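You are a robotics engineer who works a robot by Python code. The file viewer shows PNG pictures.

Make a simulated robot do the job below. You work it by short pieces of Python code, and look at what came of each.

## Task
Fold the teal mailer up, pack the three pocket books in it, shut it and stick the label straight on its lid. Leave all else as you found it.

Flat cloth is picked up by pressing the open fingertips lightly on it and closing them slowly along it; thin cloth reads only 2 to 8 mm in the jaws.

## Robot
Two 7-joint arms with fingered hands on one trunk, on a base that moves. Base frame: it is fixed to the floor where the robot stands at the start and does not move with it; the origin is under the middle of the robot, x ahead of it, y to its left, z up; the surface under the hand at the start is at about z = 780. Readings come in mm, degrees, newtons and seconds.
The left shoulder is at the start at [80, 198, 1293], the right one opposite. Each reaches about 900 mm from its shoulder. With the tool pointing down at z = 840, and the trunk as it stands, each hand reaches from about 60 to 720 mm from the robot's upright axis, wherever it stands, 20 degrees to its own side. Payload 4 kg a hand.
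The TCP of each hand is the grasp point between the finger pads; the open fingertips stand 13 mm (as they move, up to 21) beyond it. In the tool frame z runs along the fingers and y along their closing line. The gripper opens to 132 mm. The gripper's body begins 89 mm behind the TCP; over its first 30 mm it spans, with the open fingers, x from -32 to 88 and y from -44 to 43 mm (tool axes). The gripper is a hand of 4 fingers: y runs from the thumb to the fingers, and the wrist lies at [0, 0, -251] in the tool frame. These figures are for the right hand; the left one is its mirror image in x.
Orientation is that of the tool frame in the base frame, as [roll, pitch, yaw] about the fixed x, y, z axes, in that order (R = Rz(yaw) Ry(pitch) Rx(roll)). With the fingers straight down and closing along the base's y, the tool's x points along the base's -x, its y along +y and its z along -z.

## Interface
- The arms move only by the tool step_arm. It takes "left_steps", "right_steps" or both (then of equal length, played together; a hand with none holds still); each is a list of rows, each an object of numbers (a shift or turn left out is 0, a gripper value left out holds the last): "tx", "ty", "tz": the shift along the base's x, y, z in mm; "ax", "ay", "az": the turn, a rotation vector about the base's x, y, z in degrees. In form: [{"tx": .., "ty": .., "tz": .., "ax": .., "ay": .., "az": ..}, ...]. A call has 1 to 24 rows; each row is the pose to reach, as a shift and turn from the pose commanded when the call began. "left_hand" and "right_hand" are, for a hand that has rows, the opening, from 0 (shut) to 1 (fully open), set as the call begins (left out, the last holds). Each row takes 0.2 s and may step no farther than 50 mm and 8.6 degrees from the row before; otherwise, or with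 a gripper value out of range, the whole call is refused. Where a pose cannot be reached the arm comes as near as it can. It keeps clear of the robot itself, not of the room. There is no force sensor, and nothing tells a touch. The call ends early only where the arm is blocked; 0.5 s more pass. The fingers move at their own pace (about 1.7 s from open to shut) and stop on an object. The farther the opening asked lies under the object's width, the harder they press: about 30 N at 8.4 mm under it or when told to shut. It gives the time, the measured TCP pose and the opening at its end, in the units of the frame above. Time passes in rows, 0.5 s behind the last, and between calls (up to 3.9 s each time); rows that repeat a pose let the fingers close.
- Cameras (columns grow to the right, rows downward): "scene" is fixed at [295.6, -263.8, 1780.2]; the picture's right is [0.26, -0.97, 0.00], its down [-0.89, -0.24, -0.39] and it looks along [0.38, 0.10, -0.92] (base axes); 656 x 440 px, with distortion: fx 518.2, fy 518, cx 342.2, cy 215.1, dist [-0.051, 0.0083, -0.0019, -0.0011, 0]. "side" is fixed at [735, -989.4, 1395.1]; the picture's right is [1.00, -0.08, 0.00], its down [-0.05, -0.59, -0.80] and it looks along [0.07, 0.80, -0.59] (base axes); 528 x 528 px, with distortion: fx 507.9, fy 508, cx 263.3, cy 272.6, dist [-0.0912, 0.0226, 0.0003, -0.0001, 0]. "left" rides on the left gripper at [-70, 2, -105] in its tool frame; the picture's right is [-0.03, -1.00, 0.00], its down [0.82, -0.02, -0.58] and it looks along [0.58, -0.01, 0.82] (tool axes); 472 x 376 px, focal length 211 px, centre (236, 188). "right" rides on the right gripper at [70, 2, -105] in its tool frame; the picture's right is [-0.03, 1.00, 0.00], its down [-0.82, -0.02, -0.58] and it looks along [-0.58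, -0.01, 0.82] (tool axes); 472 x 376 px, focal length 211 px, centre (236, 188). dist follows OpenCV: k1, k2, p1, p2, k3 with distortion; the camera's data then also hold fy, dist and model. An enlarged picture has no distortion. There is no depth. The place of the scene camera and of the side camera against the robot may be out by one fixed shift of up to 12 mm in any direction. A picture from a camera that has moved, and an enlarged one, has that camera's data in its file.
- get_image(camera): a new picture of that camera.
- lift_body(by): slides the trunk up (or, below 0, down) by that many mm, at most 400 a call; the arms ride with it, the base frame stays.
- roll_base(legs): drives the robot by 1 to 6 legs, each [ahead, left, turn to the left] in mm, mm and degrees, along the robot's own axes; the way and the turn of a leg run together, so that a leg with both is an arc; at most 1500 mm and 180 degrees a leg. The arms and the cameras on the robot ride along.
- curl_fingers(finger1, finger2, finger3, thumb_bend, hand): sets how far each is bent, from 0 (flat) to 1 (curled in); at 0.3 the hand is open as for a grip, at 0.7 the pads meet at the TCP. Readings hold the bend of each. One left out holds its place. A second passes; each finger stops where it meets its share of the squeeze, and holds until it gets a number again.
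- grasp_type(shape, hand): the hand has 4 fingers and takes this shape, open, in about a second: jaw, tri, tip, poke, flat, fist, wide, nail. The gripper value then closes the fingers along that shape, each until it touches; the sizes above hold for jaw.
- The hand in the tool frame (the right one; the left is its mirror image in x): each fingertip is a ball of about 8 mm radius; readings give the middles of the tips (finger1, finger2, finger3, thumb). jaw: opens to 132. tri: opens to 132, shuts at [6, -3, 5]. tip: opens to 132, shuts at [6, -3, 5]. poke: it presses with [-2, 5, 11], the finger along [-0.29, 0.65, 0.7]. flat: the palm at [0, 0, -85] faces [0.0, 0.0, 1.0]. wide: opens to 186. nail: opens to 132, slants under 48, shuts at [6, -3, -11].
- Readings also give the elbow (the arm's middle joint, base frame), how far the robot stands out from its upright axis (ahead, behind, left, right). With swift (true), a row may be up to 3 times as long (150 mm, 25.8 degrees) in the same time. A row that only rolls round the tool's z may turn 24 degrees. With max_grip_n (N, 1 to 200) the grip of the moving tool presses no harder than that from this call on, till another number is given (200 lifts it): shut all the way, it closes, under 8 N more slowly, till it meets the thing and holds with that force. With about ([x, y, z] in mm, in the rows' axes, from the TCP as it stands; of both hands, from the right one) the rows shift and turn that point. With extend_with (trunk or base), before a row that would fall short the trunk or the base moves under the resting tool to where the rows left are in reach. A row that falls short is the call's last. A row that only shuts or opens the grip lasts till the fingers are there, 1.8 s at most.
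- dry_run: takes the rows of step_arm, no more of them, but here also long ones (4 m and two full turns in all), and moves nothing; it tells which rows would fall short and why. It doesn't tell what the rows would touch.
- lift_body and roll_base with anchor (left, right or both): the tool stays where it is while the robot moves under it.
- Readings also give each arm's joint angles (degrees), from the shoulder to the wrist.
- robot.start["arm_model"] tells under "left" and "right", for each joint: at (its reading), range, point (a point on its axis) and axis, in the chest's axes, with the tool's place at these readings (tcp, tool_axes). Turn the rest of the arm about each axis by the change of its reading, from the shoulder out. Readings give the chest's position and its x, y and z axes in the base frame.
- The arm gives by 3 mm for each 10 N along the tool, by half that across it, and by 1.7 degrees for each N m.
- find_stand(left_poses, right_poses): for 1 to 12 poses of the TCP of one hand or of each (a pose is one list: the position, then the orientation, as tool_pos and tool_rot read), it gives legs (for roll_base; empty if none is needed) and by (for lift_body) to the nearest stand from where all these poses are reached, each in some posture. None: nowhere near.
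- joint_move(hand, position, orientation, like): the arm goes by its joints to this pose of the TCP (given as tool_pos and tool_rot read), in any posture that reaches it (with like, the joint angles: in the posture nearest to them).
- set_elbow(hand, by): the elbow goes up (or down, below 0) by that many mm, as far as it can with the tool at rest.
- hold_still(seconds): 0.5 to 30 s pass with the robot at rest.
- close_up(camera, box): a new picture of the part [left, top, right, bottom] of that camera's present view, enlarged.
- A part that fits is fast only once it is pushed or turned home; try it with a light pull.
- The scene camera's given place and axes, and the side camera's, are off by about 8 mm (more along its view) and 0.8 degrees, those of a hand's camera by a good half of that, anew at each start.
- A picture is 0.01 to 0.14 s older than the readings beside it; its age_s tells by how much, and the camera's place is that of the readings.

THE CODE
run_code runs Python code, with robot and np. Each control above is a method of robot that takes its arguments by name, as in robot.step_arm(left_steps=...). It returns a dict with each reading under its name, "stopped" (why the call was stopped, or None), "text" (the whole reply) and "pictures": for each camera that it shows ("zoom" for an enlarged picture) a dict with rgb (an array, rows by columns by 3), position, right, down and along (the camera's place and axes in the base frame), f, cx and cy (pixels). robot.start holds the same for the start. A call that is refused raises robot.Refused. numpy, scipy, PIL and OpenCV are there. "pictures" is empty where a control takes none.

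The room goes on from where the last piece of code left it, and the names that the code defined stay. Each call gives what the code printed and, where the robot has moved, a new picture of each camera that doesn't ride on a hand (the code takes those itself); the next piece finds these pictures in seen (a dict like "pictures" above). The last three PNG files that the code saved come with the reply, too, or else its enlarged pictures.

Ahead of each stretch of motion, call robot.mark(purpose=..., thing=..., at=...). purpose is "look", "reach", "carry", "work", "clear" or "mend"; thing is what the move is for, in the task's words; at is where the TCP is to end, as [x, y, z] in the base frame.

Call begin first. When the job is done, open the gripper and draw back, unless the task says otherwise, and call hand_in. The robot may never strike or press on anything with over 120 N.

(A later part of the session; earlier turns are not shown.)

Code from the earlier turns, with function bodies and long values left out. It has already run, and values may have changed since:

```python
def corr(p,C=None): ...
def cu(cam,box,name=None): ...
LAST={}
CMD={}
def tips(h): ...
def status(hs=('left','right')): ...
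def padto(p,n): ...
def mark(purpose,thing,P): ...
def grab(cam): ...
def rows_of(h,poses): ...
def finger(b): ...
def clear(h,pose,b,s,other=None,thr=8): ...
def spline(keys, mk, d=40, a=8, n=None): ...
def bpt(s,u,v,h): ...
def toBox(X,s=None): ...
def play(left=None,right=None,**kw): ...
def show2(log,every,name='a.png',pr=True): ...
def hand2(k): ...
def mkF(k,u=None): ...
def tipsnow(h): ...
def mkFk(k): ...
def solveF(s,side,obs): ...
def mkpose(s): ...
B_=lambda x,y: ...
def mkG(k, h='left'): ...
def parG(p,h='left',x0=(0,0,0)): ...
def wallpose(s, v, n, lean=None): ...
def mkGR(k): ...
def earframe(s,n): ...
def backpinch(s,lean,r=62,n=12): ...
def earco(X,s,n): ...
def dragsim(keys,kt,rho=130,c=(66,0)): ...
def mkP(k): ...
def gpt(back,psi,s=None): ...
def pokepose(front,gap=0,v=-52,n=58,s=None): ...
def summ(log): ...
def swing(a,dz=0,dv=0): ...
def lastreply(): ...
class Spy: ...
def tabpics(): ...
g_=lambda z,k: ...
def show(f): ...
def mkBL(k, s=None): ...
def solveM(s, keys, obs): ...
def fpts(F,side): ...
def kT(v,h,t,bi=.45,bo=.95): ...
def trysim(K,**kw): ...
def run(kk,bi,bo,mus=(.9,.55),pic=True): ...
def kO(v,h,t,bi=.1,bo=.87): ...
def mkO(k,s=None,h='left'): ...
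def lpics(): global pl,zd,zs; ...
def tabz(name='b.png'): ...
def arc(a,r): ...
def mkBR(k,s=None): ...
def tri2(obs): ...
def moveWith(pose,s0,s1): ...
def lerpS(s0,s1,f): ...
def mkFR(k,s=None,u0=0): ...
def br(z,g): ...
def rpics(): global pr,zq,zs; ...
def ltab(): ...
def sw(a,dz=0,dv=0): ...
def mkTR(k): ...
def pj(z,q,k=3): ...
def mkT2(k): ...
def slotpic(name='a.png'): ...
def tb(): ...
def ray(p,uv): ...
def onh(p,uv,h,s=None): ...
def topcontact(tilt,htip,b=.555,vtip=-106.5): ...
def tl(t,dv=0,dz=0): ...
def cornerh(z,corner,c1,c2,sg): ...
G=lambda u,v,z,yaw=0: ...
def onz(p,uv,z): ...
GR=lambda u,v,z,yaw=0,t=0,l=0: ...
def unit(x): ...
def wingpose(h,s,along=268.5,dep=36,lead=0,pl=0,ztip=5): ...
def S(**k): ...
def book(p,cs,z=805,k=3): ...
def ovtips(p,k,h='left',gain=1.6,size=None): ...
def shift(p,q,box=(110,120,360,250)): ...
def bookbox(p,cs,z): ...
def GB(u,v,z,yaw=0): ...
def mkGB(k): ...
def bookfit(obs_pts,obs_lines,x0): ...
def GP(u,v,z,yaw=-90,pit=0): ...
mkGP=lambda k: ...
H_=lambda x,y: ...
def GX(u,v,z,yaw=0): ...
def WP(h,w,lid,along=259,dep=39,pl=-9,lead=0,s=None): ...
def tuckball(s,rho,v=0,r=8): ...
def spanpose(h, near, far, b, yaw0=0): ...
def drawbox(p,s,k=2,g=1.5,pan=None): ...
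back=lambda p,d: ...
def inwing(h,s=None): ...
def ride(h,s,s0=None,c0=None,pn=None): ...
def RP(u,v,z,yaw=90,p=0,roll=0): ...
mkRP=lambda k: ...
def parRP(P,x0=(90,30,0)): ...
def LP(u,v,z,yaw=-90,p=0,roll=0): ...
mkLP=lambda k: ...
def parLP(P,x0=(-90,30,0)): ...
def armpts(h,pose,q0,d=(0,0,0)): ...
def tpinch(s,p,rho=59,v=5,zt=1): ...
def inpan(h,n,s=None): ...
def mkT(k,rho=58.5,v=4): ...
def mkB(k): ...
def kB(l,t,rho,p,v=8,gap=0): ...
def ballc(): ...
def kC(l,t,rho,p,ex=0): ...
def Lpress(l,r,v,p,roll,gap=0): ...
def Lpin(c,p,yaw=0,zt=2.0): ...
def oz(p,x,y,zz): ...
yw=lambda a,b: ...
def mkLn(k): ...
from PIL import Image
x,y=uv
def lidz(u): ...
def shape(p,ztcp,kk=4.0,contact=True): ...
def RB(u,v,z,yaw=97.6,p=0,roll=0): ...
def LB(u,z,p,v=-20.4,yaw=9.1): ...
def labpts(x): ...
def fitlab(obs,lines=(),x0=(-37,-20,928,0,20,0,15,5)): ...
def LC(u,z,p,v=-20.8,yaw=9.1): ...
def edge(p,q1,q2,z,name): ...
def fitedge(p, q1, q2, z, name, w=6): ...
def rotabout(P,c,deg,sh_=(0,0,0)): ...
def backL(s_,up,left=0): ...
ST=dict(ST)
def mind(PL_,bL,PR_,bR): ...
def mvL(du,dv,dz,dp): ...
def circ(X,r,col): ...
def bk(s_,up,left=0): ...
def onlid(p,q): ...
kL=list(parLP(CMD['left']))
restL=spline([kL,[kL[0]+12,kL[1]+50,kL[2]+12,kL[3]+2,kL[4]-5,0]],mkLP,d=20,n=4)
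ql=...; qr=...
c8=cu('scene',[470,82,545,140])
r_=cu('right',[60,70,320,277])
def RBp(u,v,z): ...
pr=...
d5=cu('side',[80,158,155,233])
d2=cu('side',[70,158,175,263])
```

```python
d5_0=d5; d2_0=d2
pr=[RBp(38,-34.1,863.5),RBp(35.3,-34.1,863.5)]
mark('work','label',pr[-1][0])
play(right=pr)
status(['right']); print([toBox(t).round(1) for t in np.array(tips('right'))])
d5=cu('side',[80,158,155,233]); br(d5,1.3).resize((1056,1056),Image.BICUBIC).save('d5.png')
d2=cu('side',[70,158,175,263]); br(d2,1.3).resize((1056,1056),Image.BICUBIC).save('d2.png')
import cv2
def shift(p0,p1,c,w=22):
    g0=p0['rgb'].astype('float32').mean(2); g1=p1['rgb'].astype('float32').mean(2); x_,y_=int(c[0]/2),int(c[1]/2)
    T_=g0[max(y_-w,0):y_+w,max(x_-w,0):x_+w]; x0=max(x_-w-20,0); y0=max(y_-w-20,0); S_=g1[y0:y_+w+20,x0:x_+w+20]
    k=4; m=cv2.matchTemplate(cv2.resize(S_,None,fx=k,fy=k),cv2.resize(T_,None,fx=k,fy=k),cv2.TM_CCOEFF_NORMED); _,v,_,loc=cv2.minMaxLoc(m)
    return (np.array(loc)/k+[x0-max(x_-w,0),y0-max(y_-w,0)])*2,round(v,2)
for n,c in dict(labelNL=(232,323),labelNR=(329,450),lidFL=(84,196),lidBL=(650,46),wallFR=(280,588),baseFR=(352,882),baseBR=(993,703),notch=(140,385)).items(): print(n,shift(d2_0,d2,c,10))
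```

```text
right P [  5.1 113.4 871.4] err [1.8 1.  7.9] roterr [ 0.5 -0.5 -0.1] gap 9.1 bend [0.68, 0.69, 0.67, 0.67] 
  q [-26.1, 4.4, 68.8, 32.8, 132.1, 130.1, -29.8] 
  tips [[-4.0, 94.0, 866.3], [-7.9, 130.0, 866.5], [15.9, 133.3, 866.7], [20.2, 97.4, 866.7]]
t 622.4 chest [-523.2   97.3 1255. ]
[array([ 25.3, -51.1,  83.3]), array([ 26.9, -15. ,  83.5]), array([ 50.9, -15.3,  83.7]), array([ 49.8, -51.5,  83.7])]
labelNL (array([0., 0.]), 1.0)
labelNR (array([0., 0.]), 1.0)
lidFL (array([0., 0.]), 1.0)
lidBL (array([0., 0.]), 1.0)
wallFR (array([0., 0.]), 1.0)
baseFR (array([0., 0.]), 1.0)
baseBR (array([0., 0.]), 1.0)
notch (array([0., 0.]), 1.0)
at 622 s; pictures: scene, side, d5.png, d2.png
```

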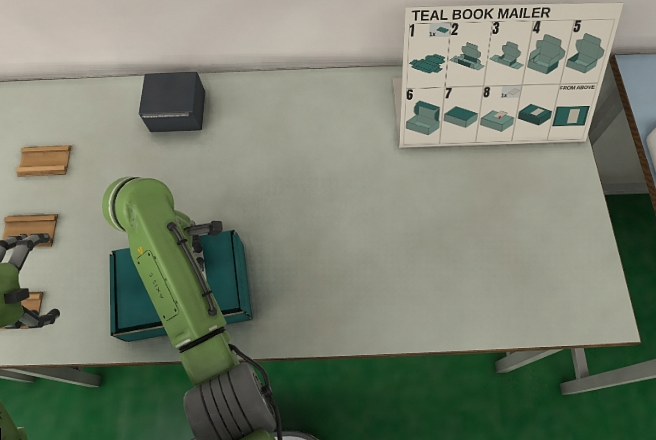

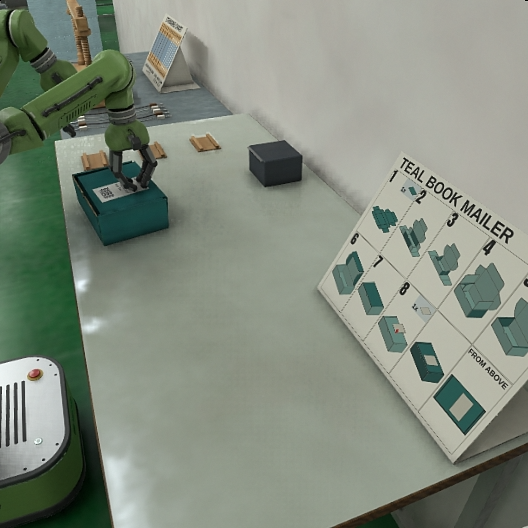

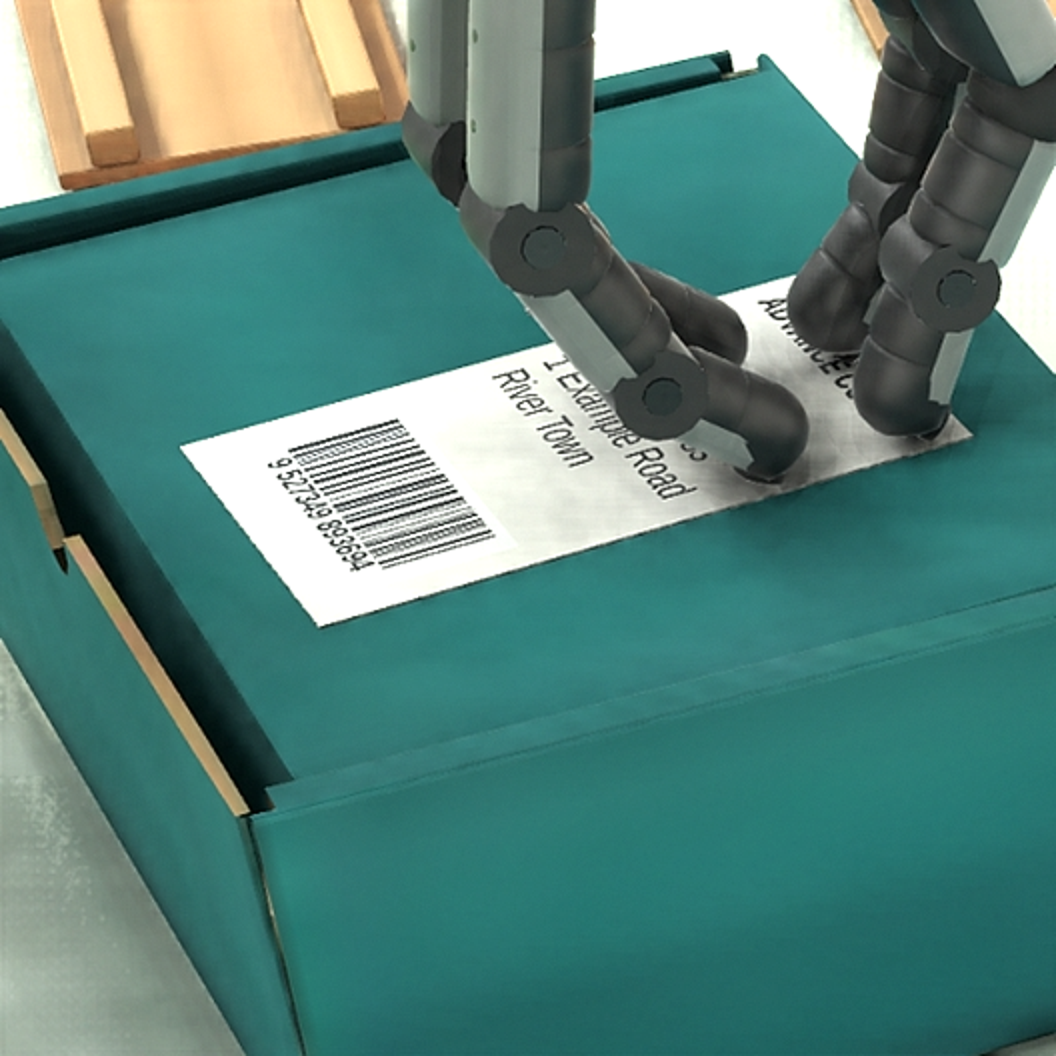

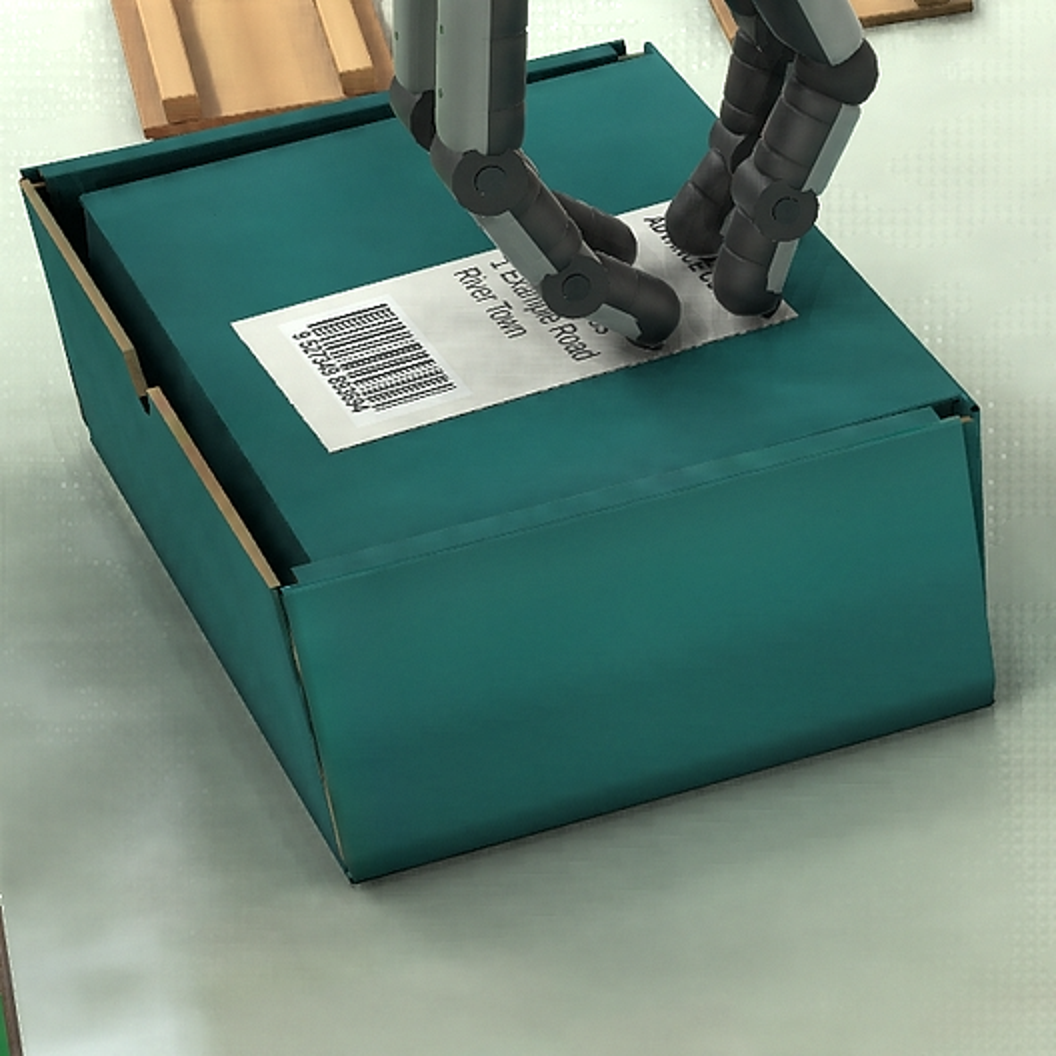

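```python
up=[RBp(37.5,-34.1,872),RB(37,-38,890,98.3,2.5),RB(33,-55,912,97.5,4)]
k1=list(parRP(up[-1]))
away=spline([k1,[-4,10,950,95,9,0],[-8,-130,975,92,14,0],[-10,-250,985,90,16,0]],mkRP,d=44)
qr=np.array(LAST['right_joint angles'])
for q in up+away:
    qr,_,AR=armpts('right',q,qr); print(q[0].round(0),qr.round(0),clear('right',q,[.35]*4,ST,thr=15) if q is not up[0] else '')
print(robot.dry_run(right_steps=rows_of('right',up+away))['text'].split('\n')[0])
```

```text
[  5. 113. 872.] [-26.   5.  68.  33. 131. 131. -31.] 
[  6. 109. 890.] [-26.   5.  72.  31. 130. 133. -32.] []
[  4.  91. 912.] [-24.   1.  76.  34. 126. 137. -36.] []
[ -0.  57. 931.] [-21.  -5.  80.  42. 122. 143. -43.] []
[ -3.  21. 947.] [-17. -10.  82.  49. 118. 147. -49.] []
[ -5. -16. 957.] [-12. -14.  83.  54. 116. 149. -55.] []
[ -6. -55. 964.] [ -7. -17.  84.  58. 116. 151. -60.] []
[ -7. -94. 970.] [ -1. -18.  84.  61. 117. 151. -65.] []
[  -8. -133.  975.] [  5. -19.  84.  62. 118. 151. -69.] []
[  -9. -172.  979.] [ 11. -18.  84.  62. 120. 151. -73.] []
[  -9. -211.  983.] [ 17. -16.  83.  61. 123. 150. -77.] []
[ -10. -250.  985.] [ 22. -13.  82.  59. 126. 149. -80.] []
every row is in reach
at 622 s; pictures: scene, side
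```

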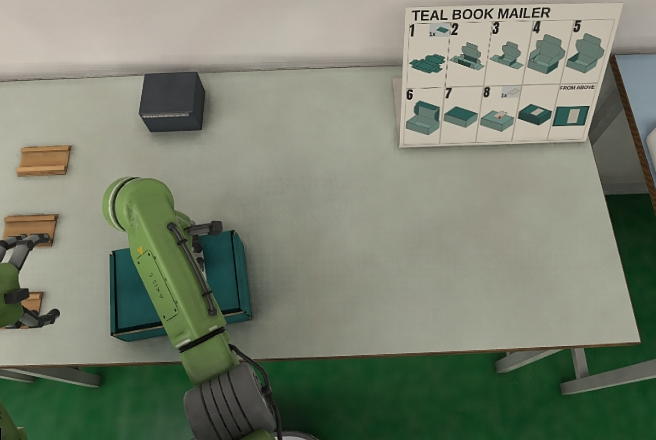

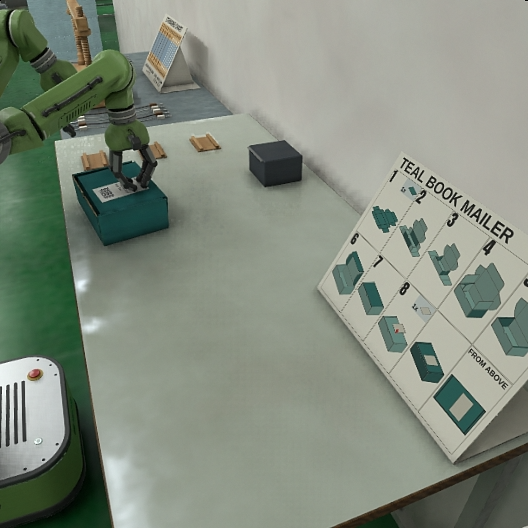

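```python
mark('clear','label',away[-1][0])
play(right=up)
rr_=cu('right',[90,70,380,301])
play(right=away,right_hand=0.9)
status()
a=cu('scene',[x-90,y-52,x+90,y+70]); br(a,1.4).resize((1312,888),Image.BICUBIC).save('a.png')
d2=cu('side',[65,150,175,260]); br(d2,1.3).resize((1056,1056),Image.BICUBIC).save('d2.png')
l=cu('left',[60,80,340,303]); br(l,1.3).resize((944,752),Image.BICUBIC).save('l.png')
```

```text
left P [-57.7 330.9 972.6] err [ 0.3  0.9 -1.4] roterr [-0.4  0.1  0.2] gap 110.0 bend [0.36, 0.36, 0.37, 0.37] 
  q [8.5, -31.5, 64.3, 106.3, 130.3, 140.3, -58.8] 
  tips [[-110.5, 347.1, 936.4], [-110.4, 311.9, 937.2], [-0.2, 314.4, 1000.8], [-0.1, 350.6, 1000.0]]
right P [ -11.  -250.1  986.5] err [-1.  -0.1  1.5] roterr [ 0.1 -0.  -0. ] gap 116.8 bend [0.34, 0.34, 0.34, 0.35] 
  q [22.1, -16.6, 91.7, 50.7, 129.6, 143.8, -75.9] 
  tips [[-73.7, -267.9, 963.8], [-74.2, -232.2, 963.2], [55.5, -231.9, 999.9], [54.4, -268.5, 1000.3]]
t 627.2 chest [-523.9   96.7 1250. ]
at 627 s; pictures: scene, side, a.png, d2.png, l.png
```

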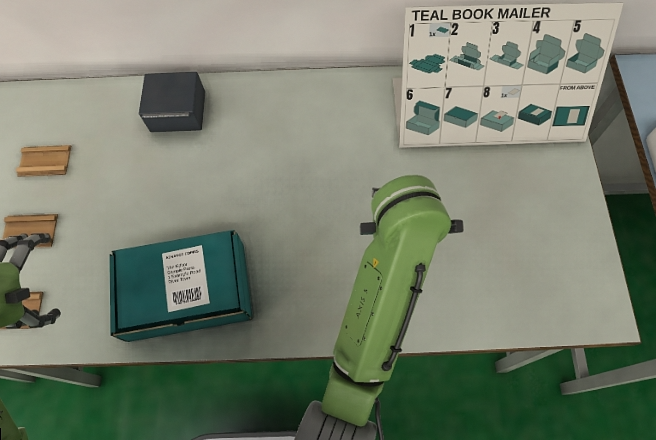

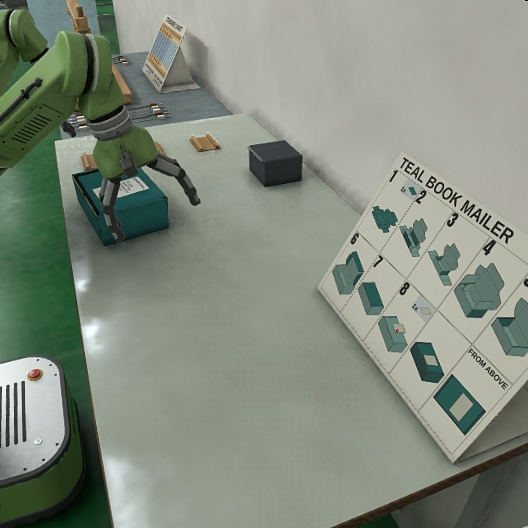

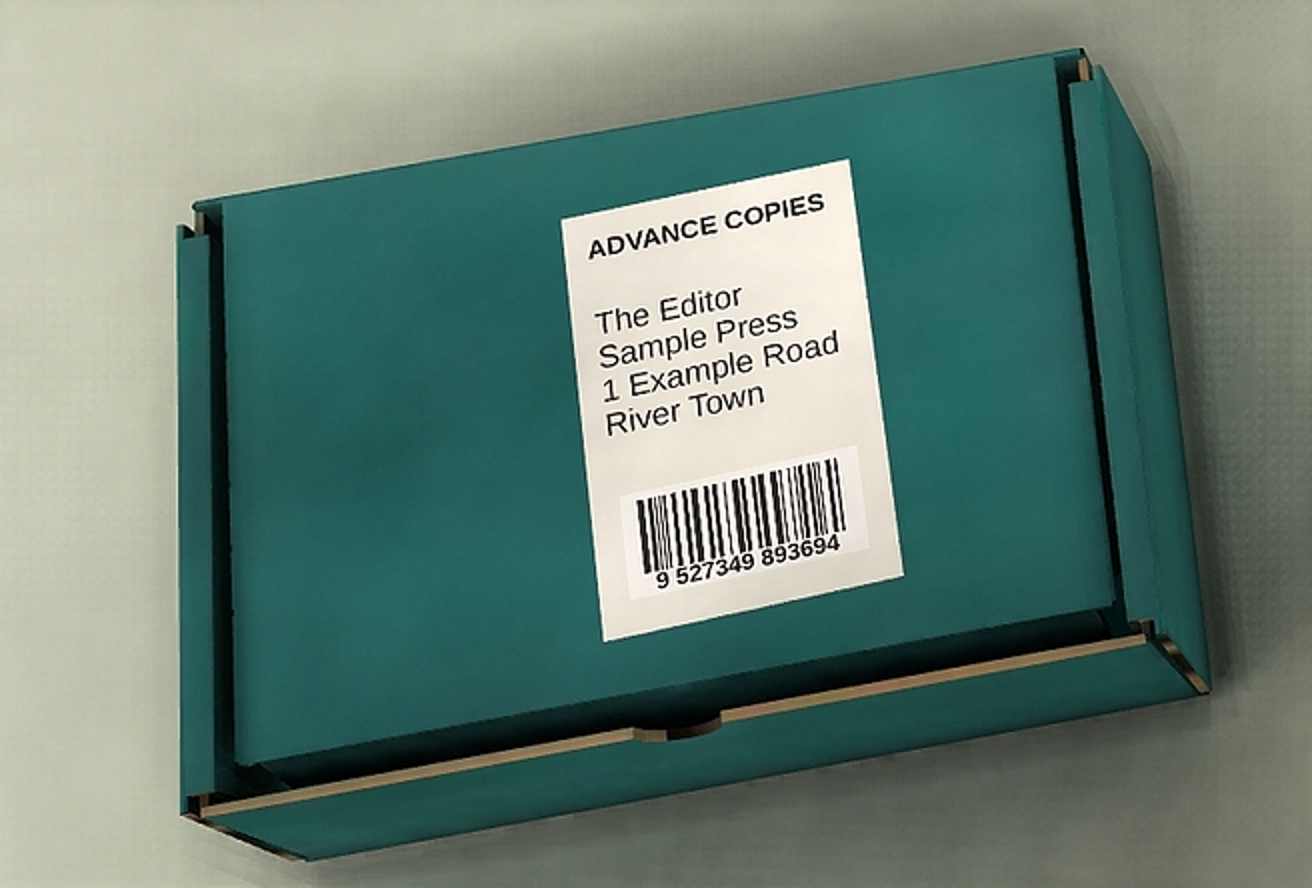

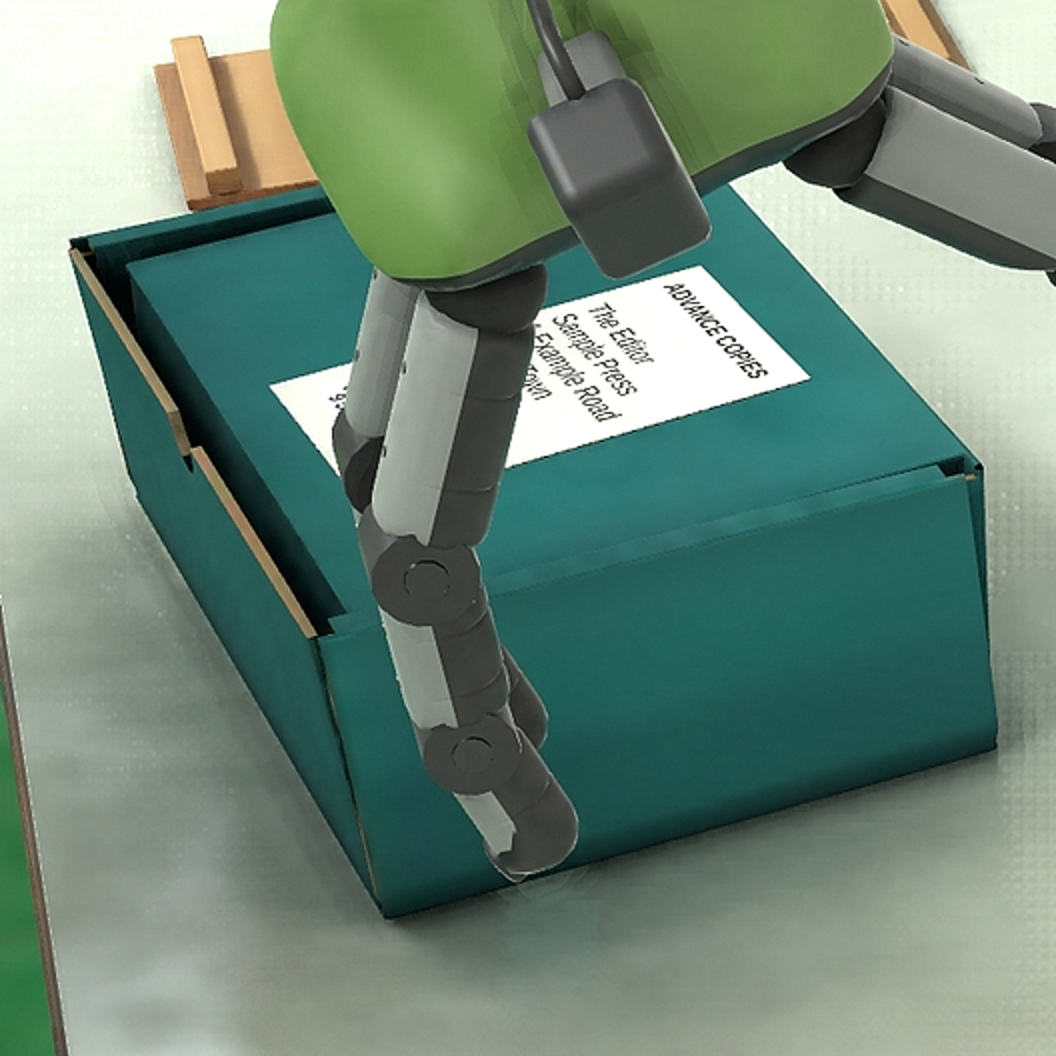

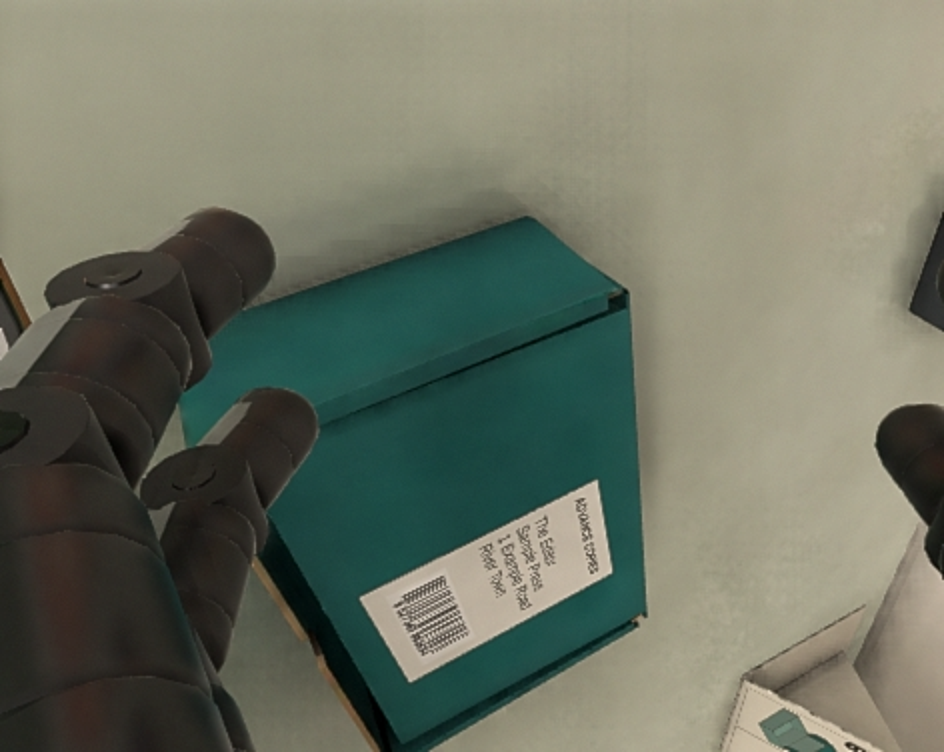

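```python
fitedge(a,(850,159),(561,219),858.5,'label far'); fitedge(a,(904,575),(604,641),854.8,'label near'); fitedge(a,(1050,54),(225,197),859,'lid back'); fitedge(a,(1110,606),(240,766),854,'lid front')
for k,q in dict(FL=(561,219),FR=(850,159),NL=(604,641),NR=(904,575)).items(): print(k,onlid(a,q).round(1))
za=cu('scene',[225,222,260,246]); br(za,1.8).resize((1312,888),Image.BICUBIC).save('za.png')
zd=cu('side',[150,190,176,236]); br(zd,1.8).resize((1056,1056),Image.BICUBIC).save('zd.png')
s0=robot.start['pictures']['scene']['rgb']; s1=grab('scene')['rgb']
Image.fromarray(np.vstack([s0,s1])).resize((984,1320),Image.BICUBIC).save('cmp.png')
print(ST)
```

```text
label far dir 100.68 mid [ 59.8 -16.7  75.5] rms 0.09
label near dir 100.72 mid [-54.8 -20.8  71.8] rms 0.09
lid back dir 98.5 mid [81.3 -0.2 76. ] rms 0.14
lid front dir 98.53 mid [-70.4   0.2  71. ] rms 0.11
FL [58.2 21.3 75.6]
FR [ 60.7 -55.3  75.7]
NL [-56.2  17.1  71.8]
NR [-53.5 -59.2  71.9]
{'u': np.float64(-36.7), 'v': np.float64(140.8), 'yaw': 8.6, 'front': 88.6, 'beR': 90, 'feR': 90, 'back': 88.6, 'lid': 93.3, 'feL': 90, 'beL': 90, 'wL': 87, 'outL': 90, 'strL': 90, 'inL': 90, 'pitch': 0, 'roll': 0, 'dz': 0, 'outR': 90, 'strR': 90, 'inR': 90, 'wR': 87, 'tuck': 86}
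at 627 s; pictures: za.png, zd.png, cmp.png
```

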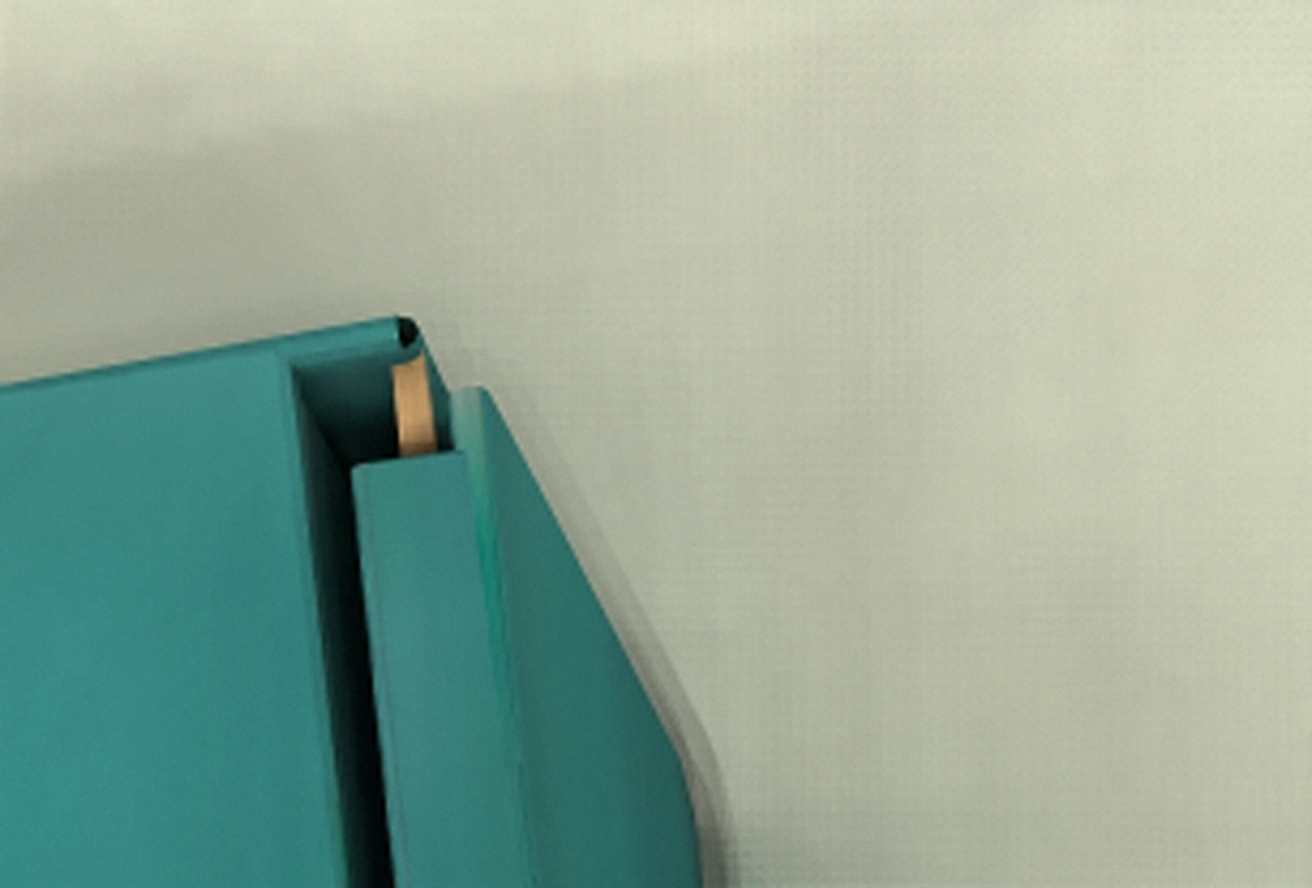

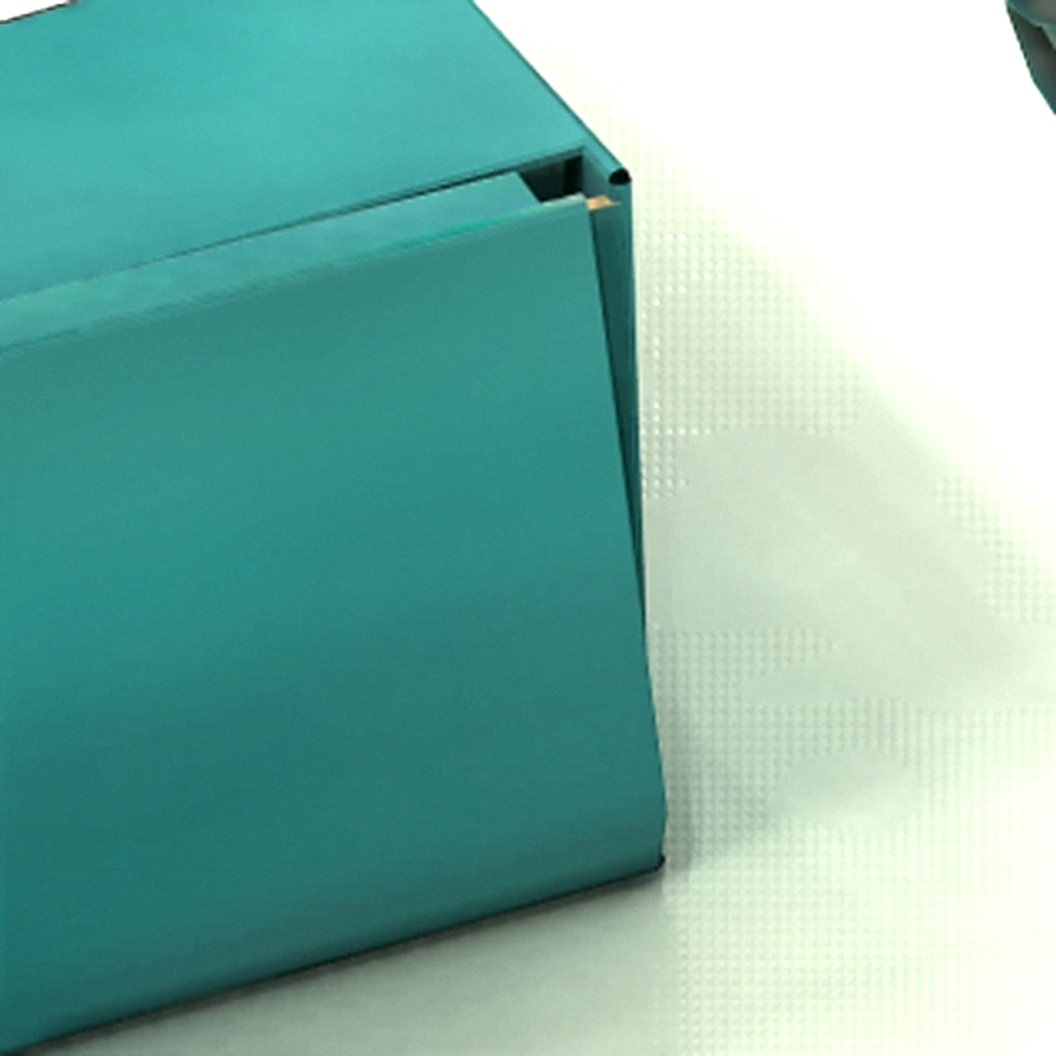

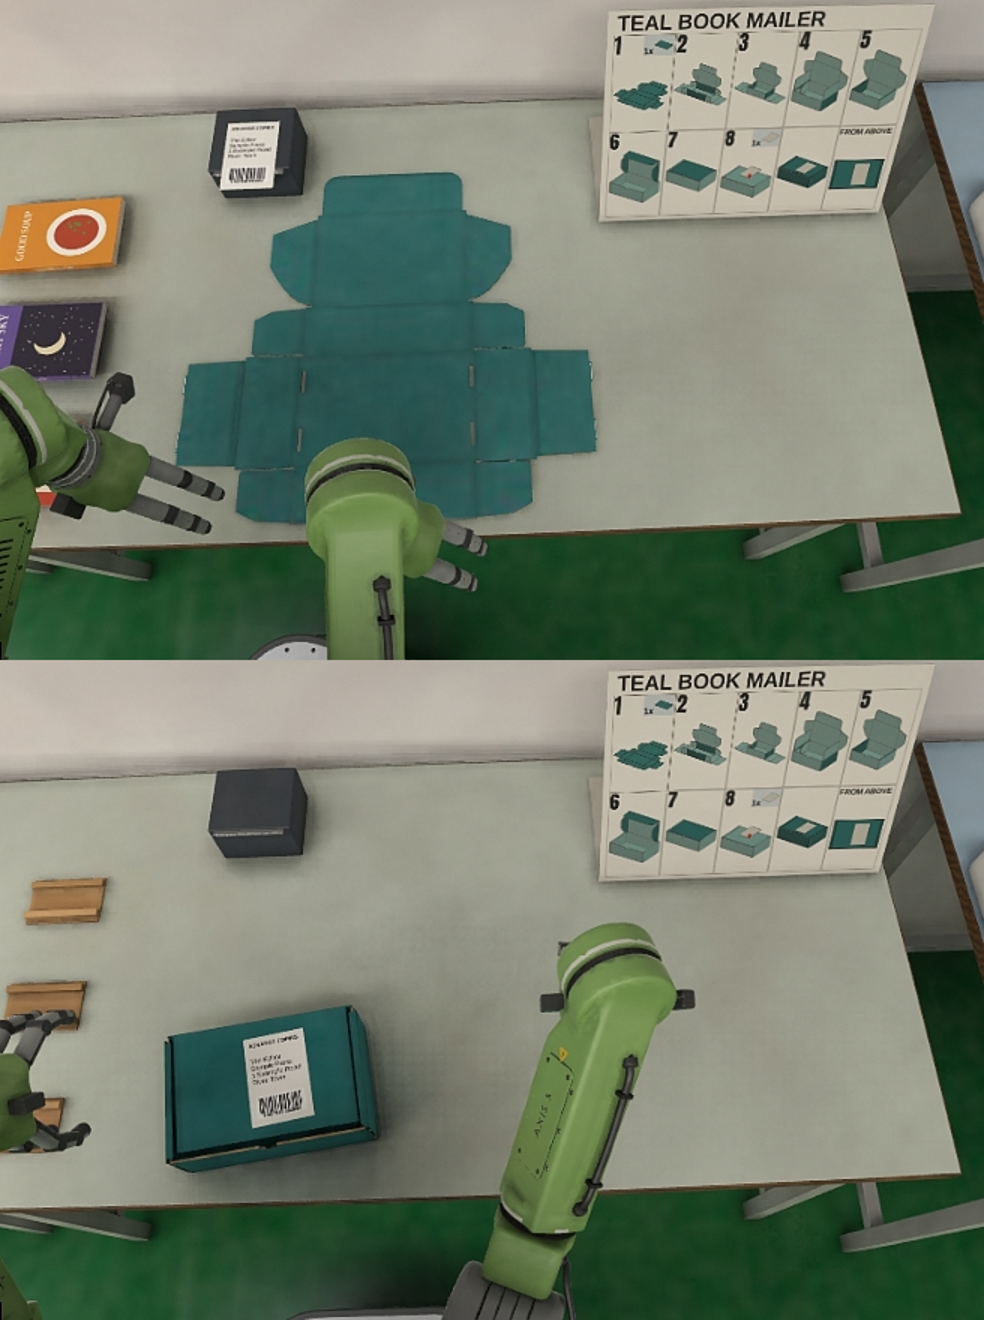

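```python
def onv(p,q,v):
    O,D=ray(corr(p),np.array(q)); O=toBox(O); 
    O2,D2=ray(corr(p),np.array(q)); D_=toBox(O2+D2)-toBox(O2)
    return O+D_*(v-O[1])/D_[1]
print(zd['rgb'].shape)
for n,qs,v in (('back',[(631,185),(645,630)],-120.5),('side back edge',[(586,200),(664,810)],-124.5)):
    A,Bq=[onv(zd,B_(*q),v) for q in qs]; print(n,A.round(1),Bq.round(1),np.degrees(np.arctan2(A[0]-Bq[0],A[2]-Bq[2])).round(2))
zf=cu('side',[88,205,128,247]); br(zf,2.0).resize((1056,1056),Image.BICUBIC).save('zf.png')
l=cu('left',[190,130,270,194]); br(l,1.8).resize((944,752),Image.BICUBIC).save('l.png')
r3=grab('right'); br(r3,1.3).resize((944,752),Image.BICUBIC).save('r.png')
```

```text
(528, 528, 3)
back [  81.4 -120.5   73.9] [  76.9 -120.5   24.3] 5.19
side back edge [  75.3 -124.5   75.7] [  75.2 -124.5    5.7] 0.15
at 627 s; pictures: zf.png, l.png, r.png
```

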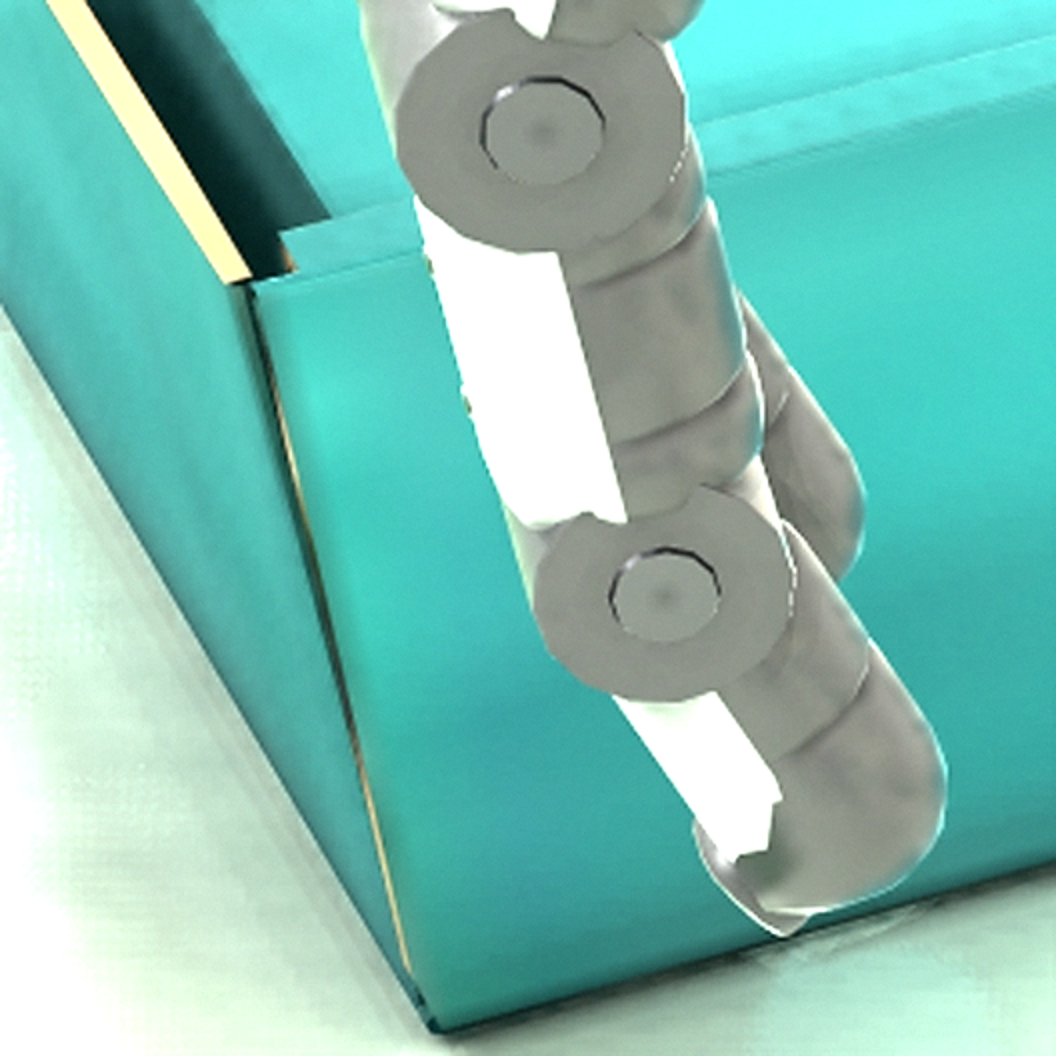

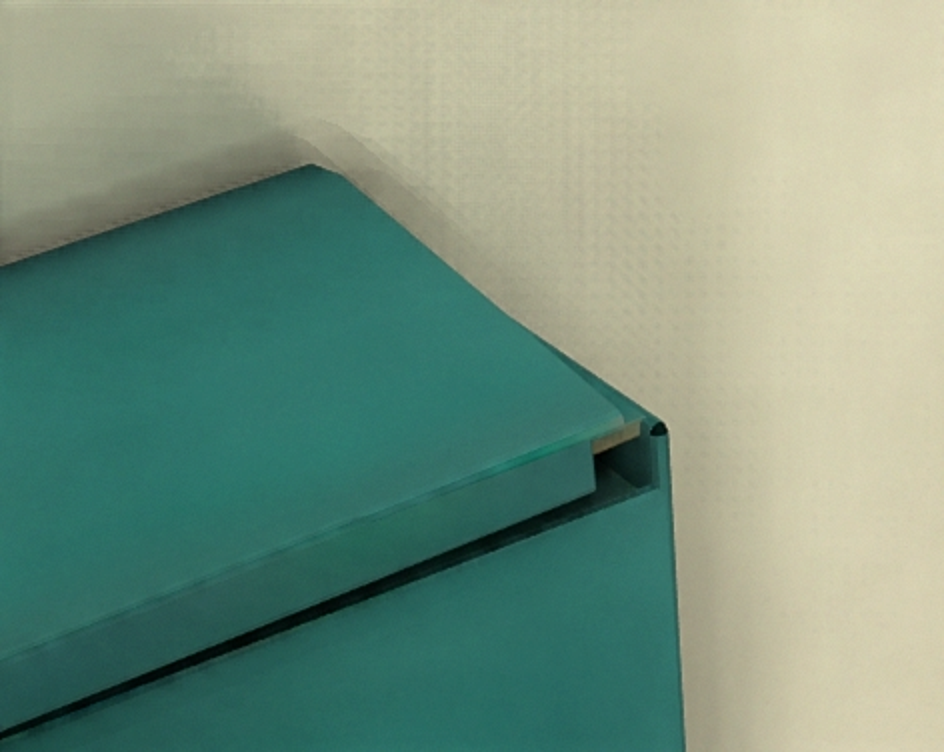

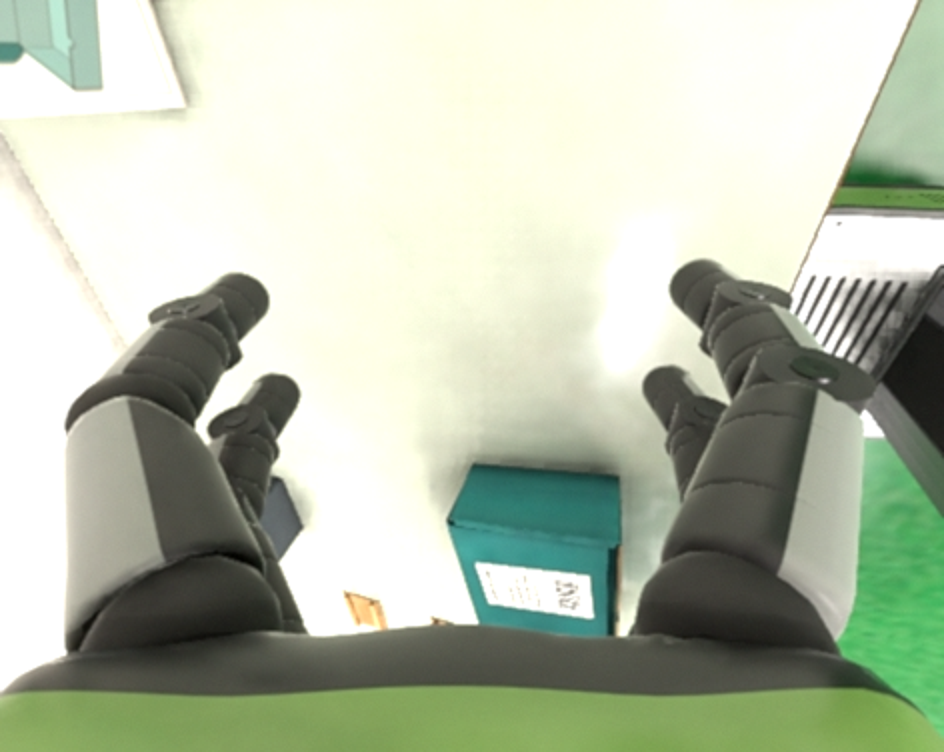

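```python
for b_ in (0.1,0.15,0.2,0.25,0.3,0.36): print(b_,np.array(finger(b_)).round(0).tolist())
kL=list(parLP(CMD['left'])); print(kL)
Tq=bpt(ST,0.3,52,0); print(Tq)
zq=836
path=spline([kL,[-52,265,965,-85,17,0],[Tq[0]-1.5,Tq[1]+12,925,-81.6,3,0],[Tq[0],Tq[1],880,-81.4,0,0],[Tq[0],Tq[1],zq+0.,-81.4,0,0]],mkLP,d=30)
ql=np.array(LAST['left_joint angles'])
ST2=dict(ST); ST2['back']=85; ST2['lid']=97
for P in path:
    ql,ep,_=armpts('left',P,ql); print(P[0].round(0),ql.round(0),clear('left',P,[.11]*4,ST2,thr=12))
print(robot.dry_run(left_steps=rows_of('left',path))['text'].split('\n')[0])
```

```text
0.1 [[24.0, -88.0], [64.0, -54.0], [84.0, -26.0], [94.0, -7.0]]
0.15 [[24.0, -88.0], [62.0, -53.0], [81.0, -23.0], [89.0, -4.0]]
0.2 [[24.0, -88.0], [61.0, -52.0], [78.0, -21.0], [84.0, -1.0]]
0.25 [[24.0, -88.0], [60.0, -50.0], [75.0, -19.0], [79.0, 2.0]]
0.3 [[24.0, -88.0], [59.0, -49.0], [72.0, -16.0], [74.0, 5.0]]
0.36 [[24.0, -88.0], [58.0, -49.0], [66.0, -16.0], [64.0, 5.0]]
[np.float64(-58.0), np.float64(329.99999999999994), np.float64(974.0000000000001), np.float64(-89.1230118927261), np.float64(30.09460519918709), np.float64(1.4267629937746162e-11)]
[-44.18 192.26 783.  ]
[-55. 301. 972.] [  2. -36.  78.  92. 125. 142. -54.] []
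[-53. 273. 967.] [ -4. -33.  83.  82. 118. 149. -53.] []
[-50. 245. 958.] [ -8. -29.  86.  70. 112. 155. -53.] []
[-47. 221. 943.] [-11. -24.  88.  59. 110. 158. -50.] []
[-45. 202. 921.] [-13. -20.  87.  51. 113. 156. -45.] []
[-44. 194. 894.] [-14. -18.  84.  48. 118. 150. -39.] []
[-44. 192. 865.] [-14. -18.  80.  48. 124. 143. -33.] [('front', 'tip0', 8.7), ('back', 'tip2', 6.4), ('lid', 'tip2', 5.7)]
[-44. 192. 836.] [-14. -18.  76.  49. 128. 137. -29.] [('front', 'f0_1', -6.4), ('back', 'f2_2', -9.9), ('lid', 'f2_1', -8.3), ('tuck', 'f0_1', 6.4)]
every row is in reach
at 627 s; pictures: scene, side
```

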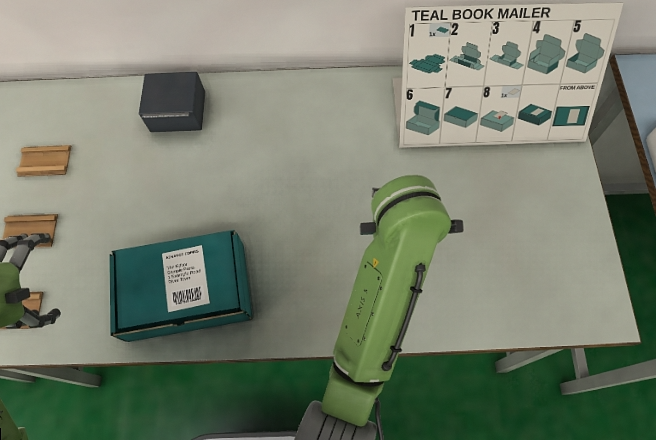

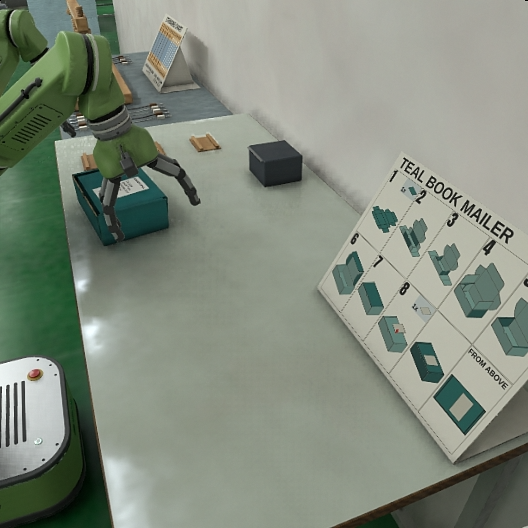

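```python
zq=843.5
path=spline([kL,[-52,265,965,-85,17,0],[Tq[0]-1.5,Tq[1]+12,925,-81.6,3,0],[Tq[0],Tq[1],885,-81.4,0,0],[Tq[0],Tq[1],zq,-81.4,0,0]],mkLP,d=30)
print([clear('left',P,[.03]*4,ST2,thr=12) for P in path[-2:]])
mark('mend','teal mailer',path[-1][0])
play(left=path,left_hand=1.0)
status(['left']); print([toBox(t).round(1) for t in np.array(tips('left'))])
d2=cu('side',[55,140,175,260]); br(d2,1.3).resize((1056,1056),Image.BICUBIC).save('d2.png')
l=grab('left'); br(l,1.3).resize((944,752),Image.BICUBIC).save('l.png')
r3=cu('right',[190,210,340,329]); br(r3,1.3).resize((944,752),Image.BICUBIC).save('r.png')
```

```text
[[], [('front', 'f0_2', 3.6), ('back', 'f2_2', 0.9), ('lid', 'f2_2', 0.6)]]
left P [-43.6 194.  842.6] err [ 0.6  1.8 -0.9] roterr [-0.3 -0.2  0.3] gap 185.7 bend [0.04, 0.01, 0.02, 0.0] 
  q [-13.7, -9.6, 56.2, 69.2, 114.3, 154.8, -43.2] 
  tips [[-146.7, 197.0, 853.8], [-142.8, 160.6, 856.2], [59.7, 191.9, 856.3], [53.3, 227.7, 857.4]]
t 629.4 chest [-523.2   94.7 1249.1]
[array([-100.3,   72. ,   70.8]), array([-101.9,   35.4,   73.2]), array([103. ,  36.1,  73.3]), array([102. ,  72.4,  74.4])]
at 629 s; pictures: scene, side, d2.png, l.png, r.png
```

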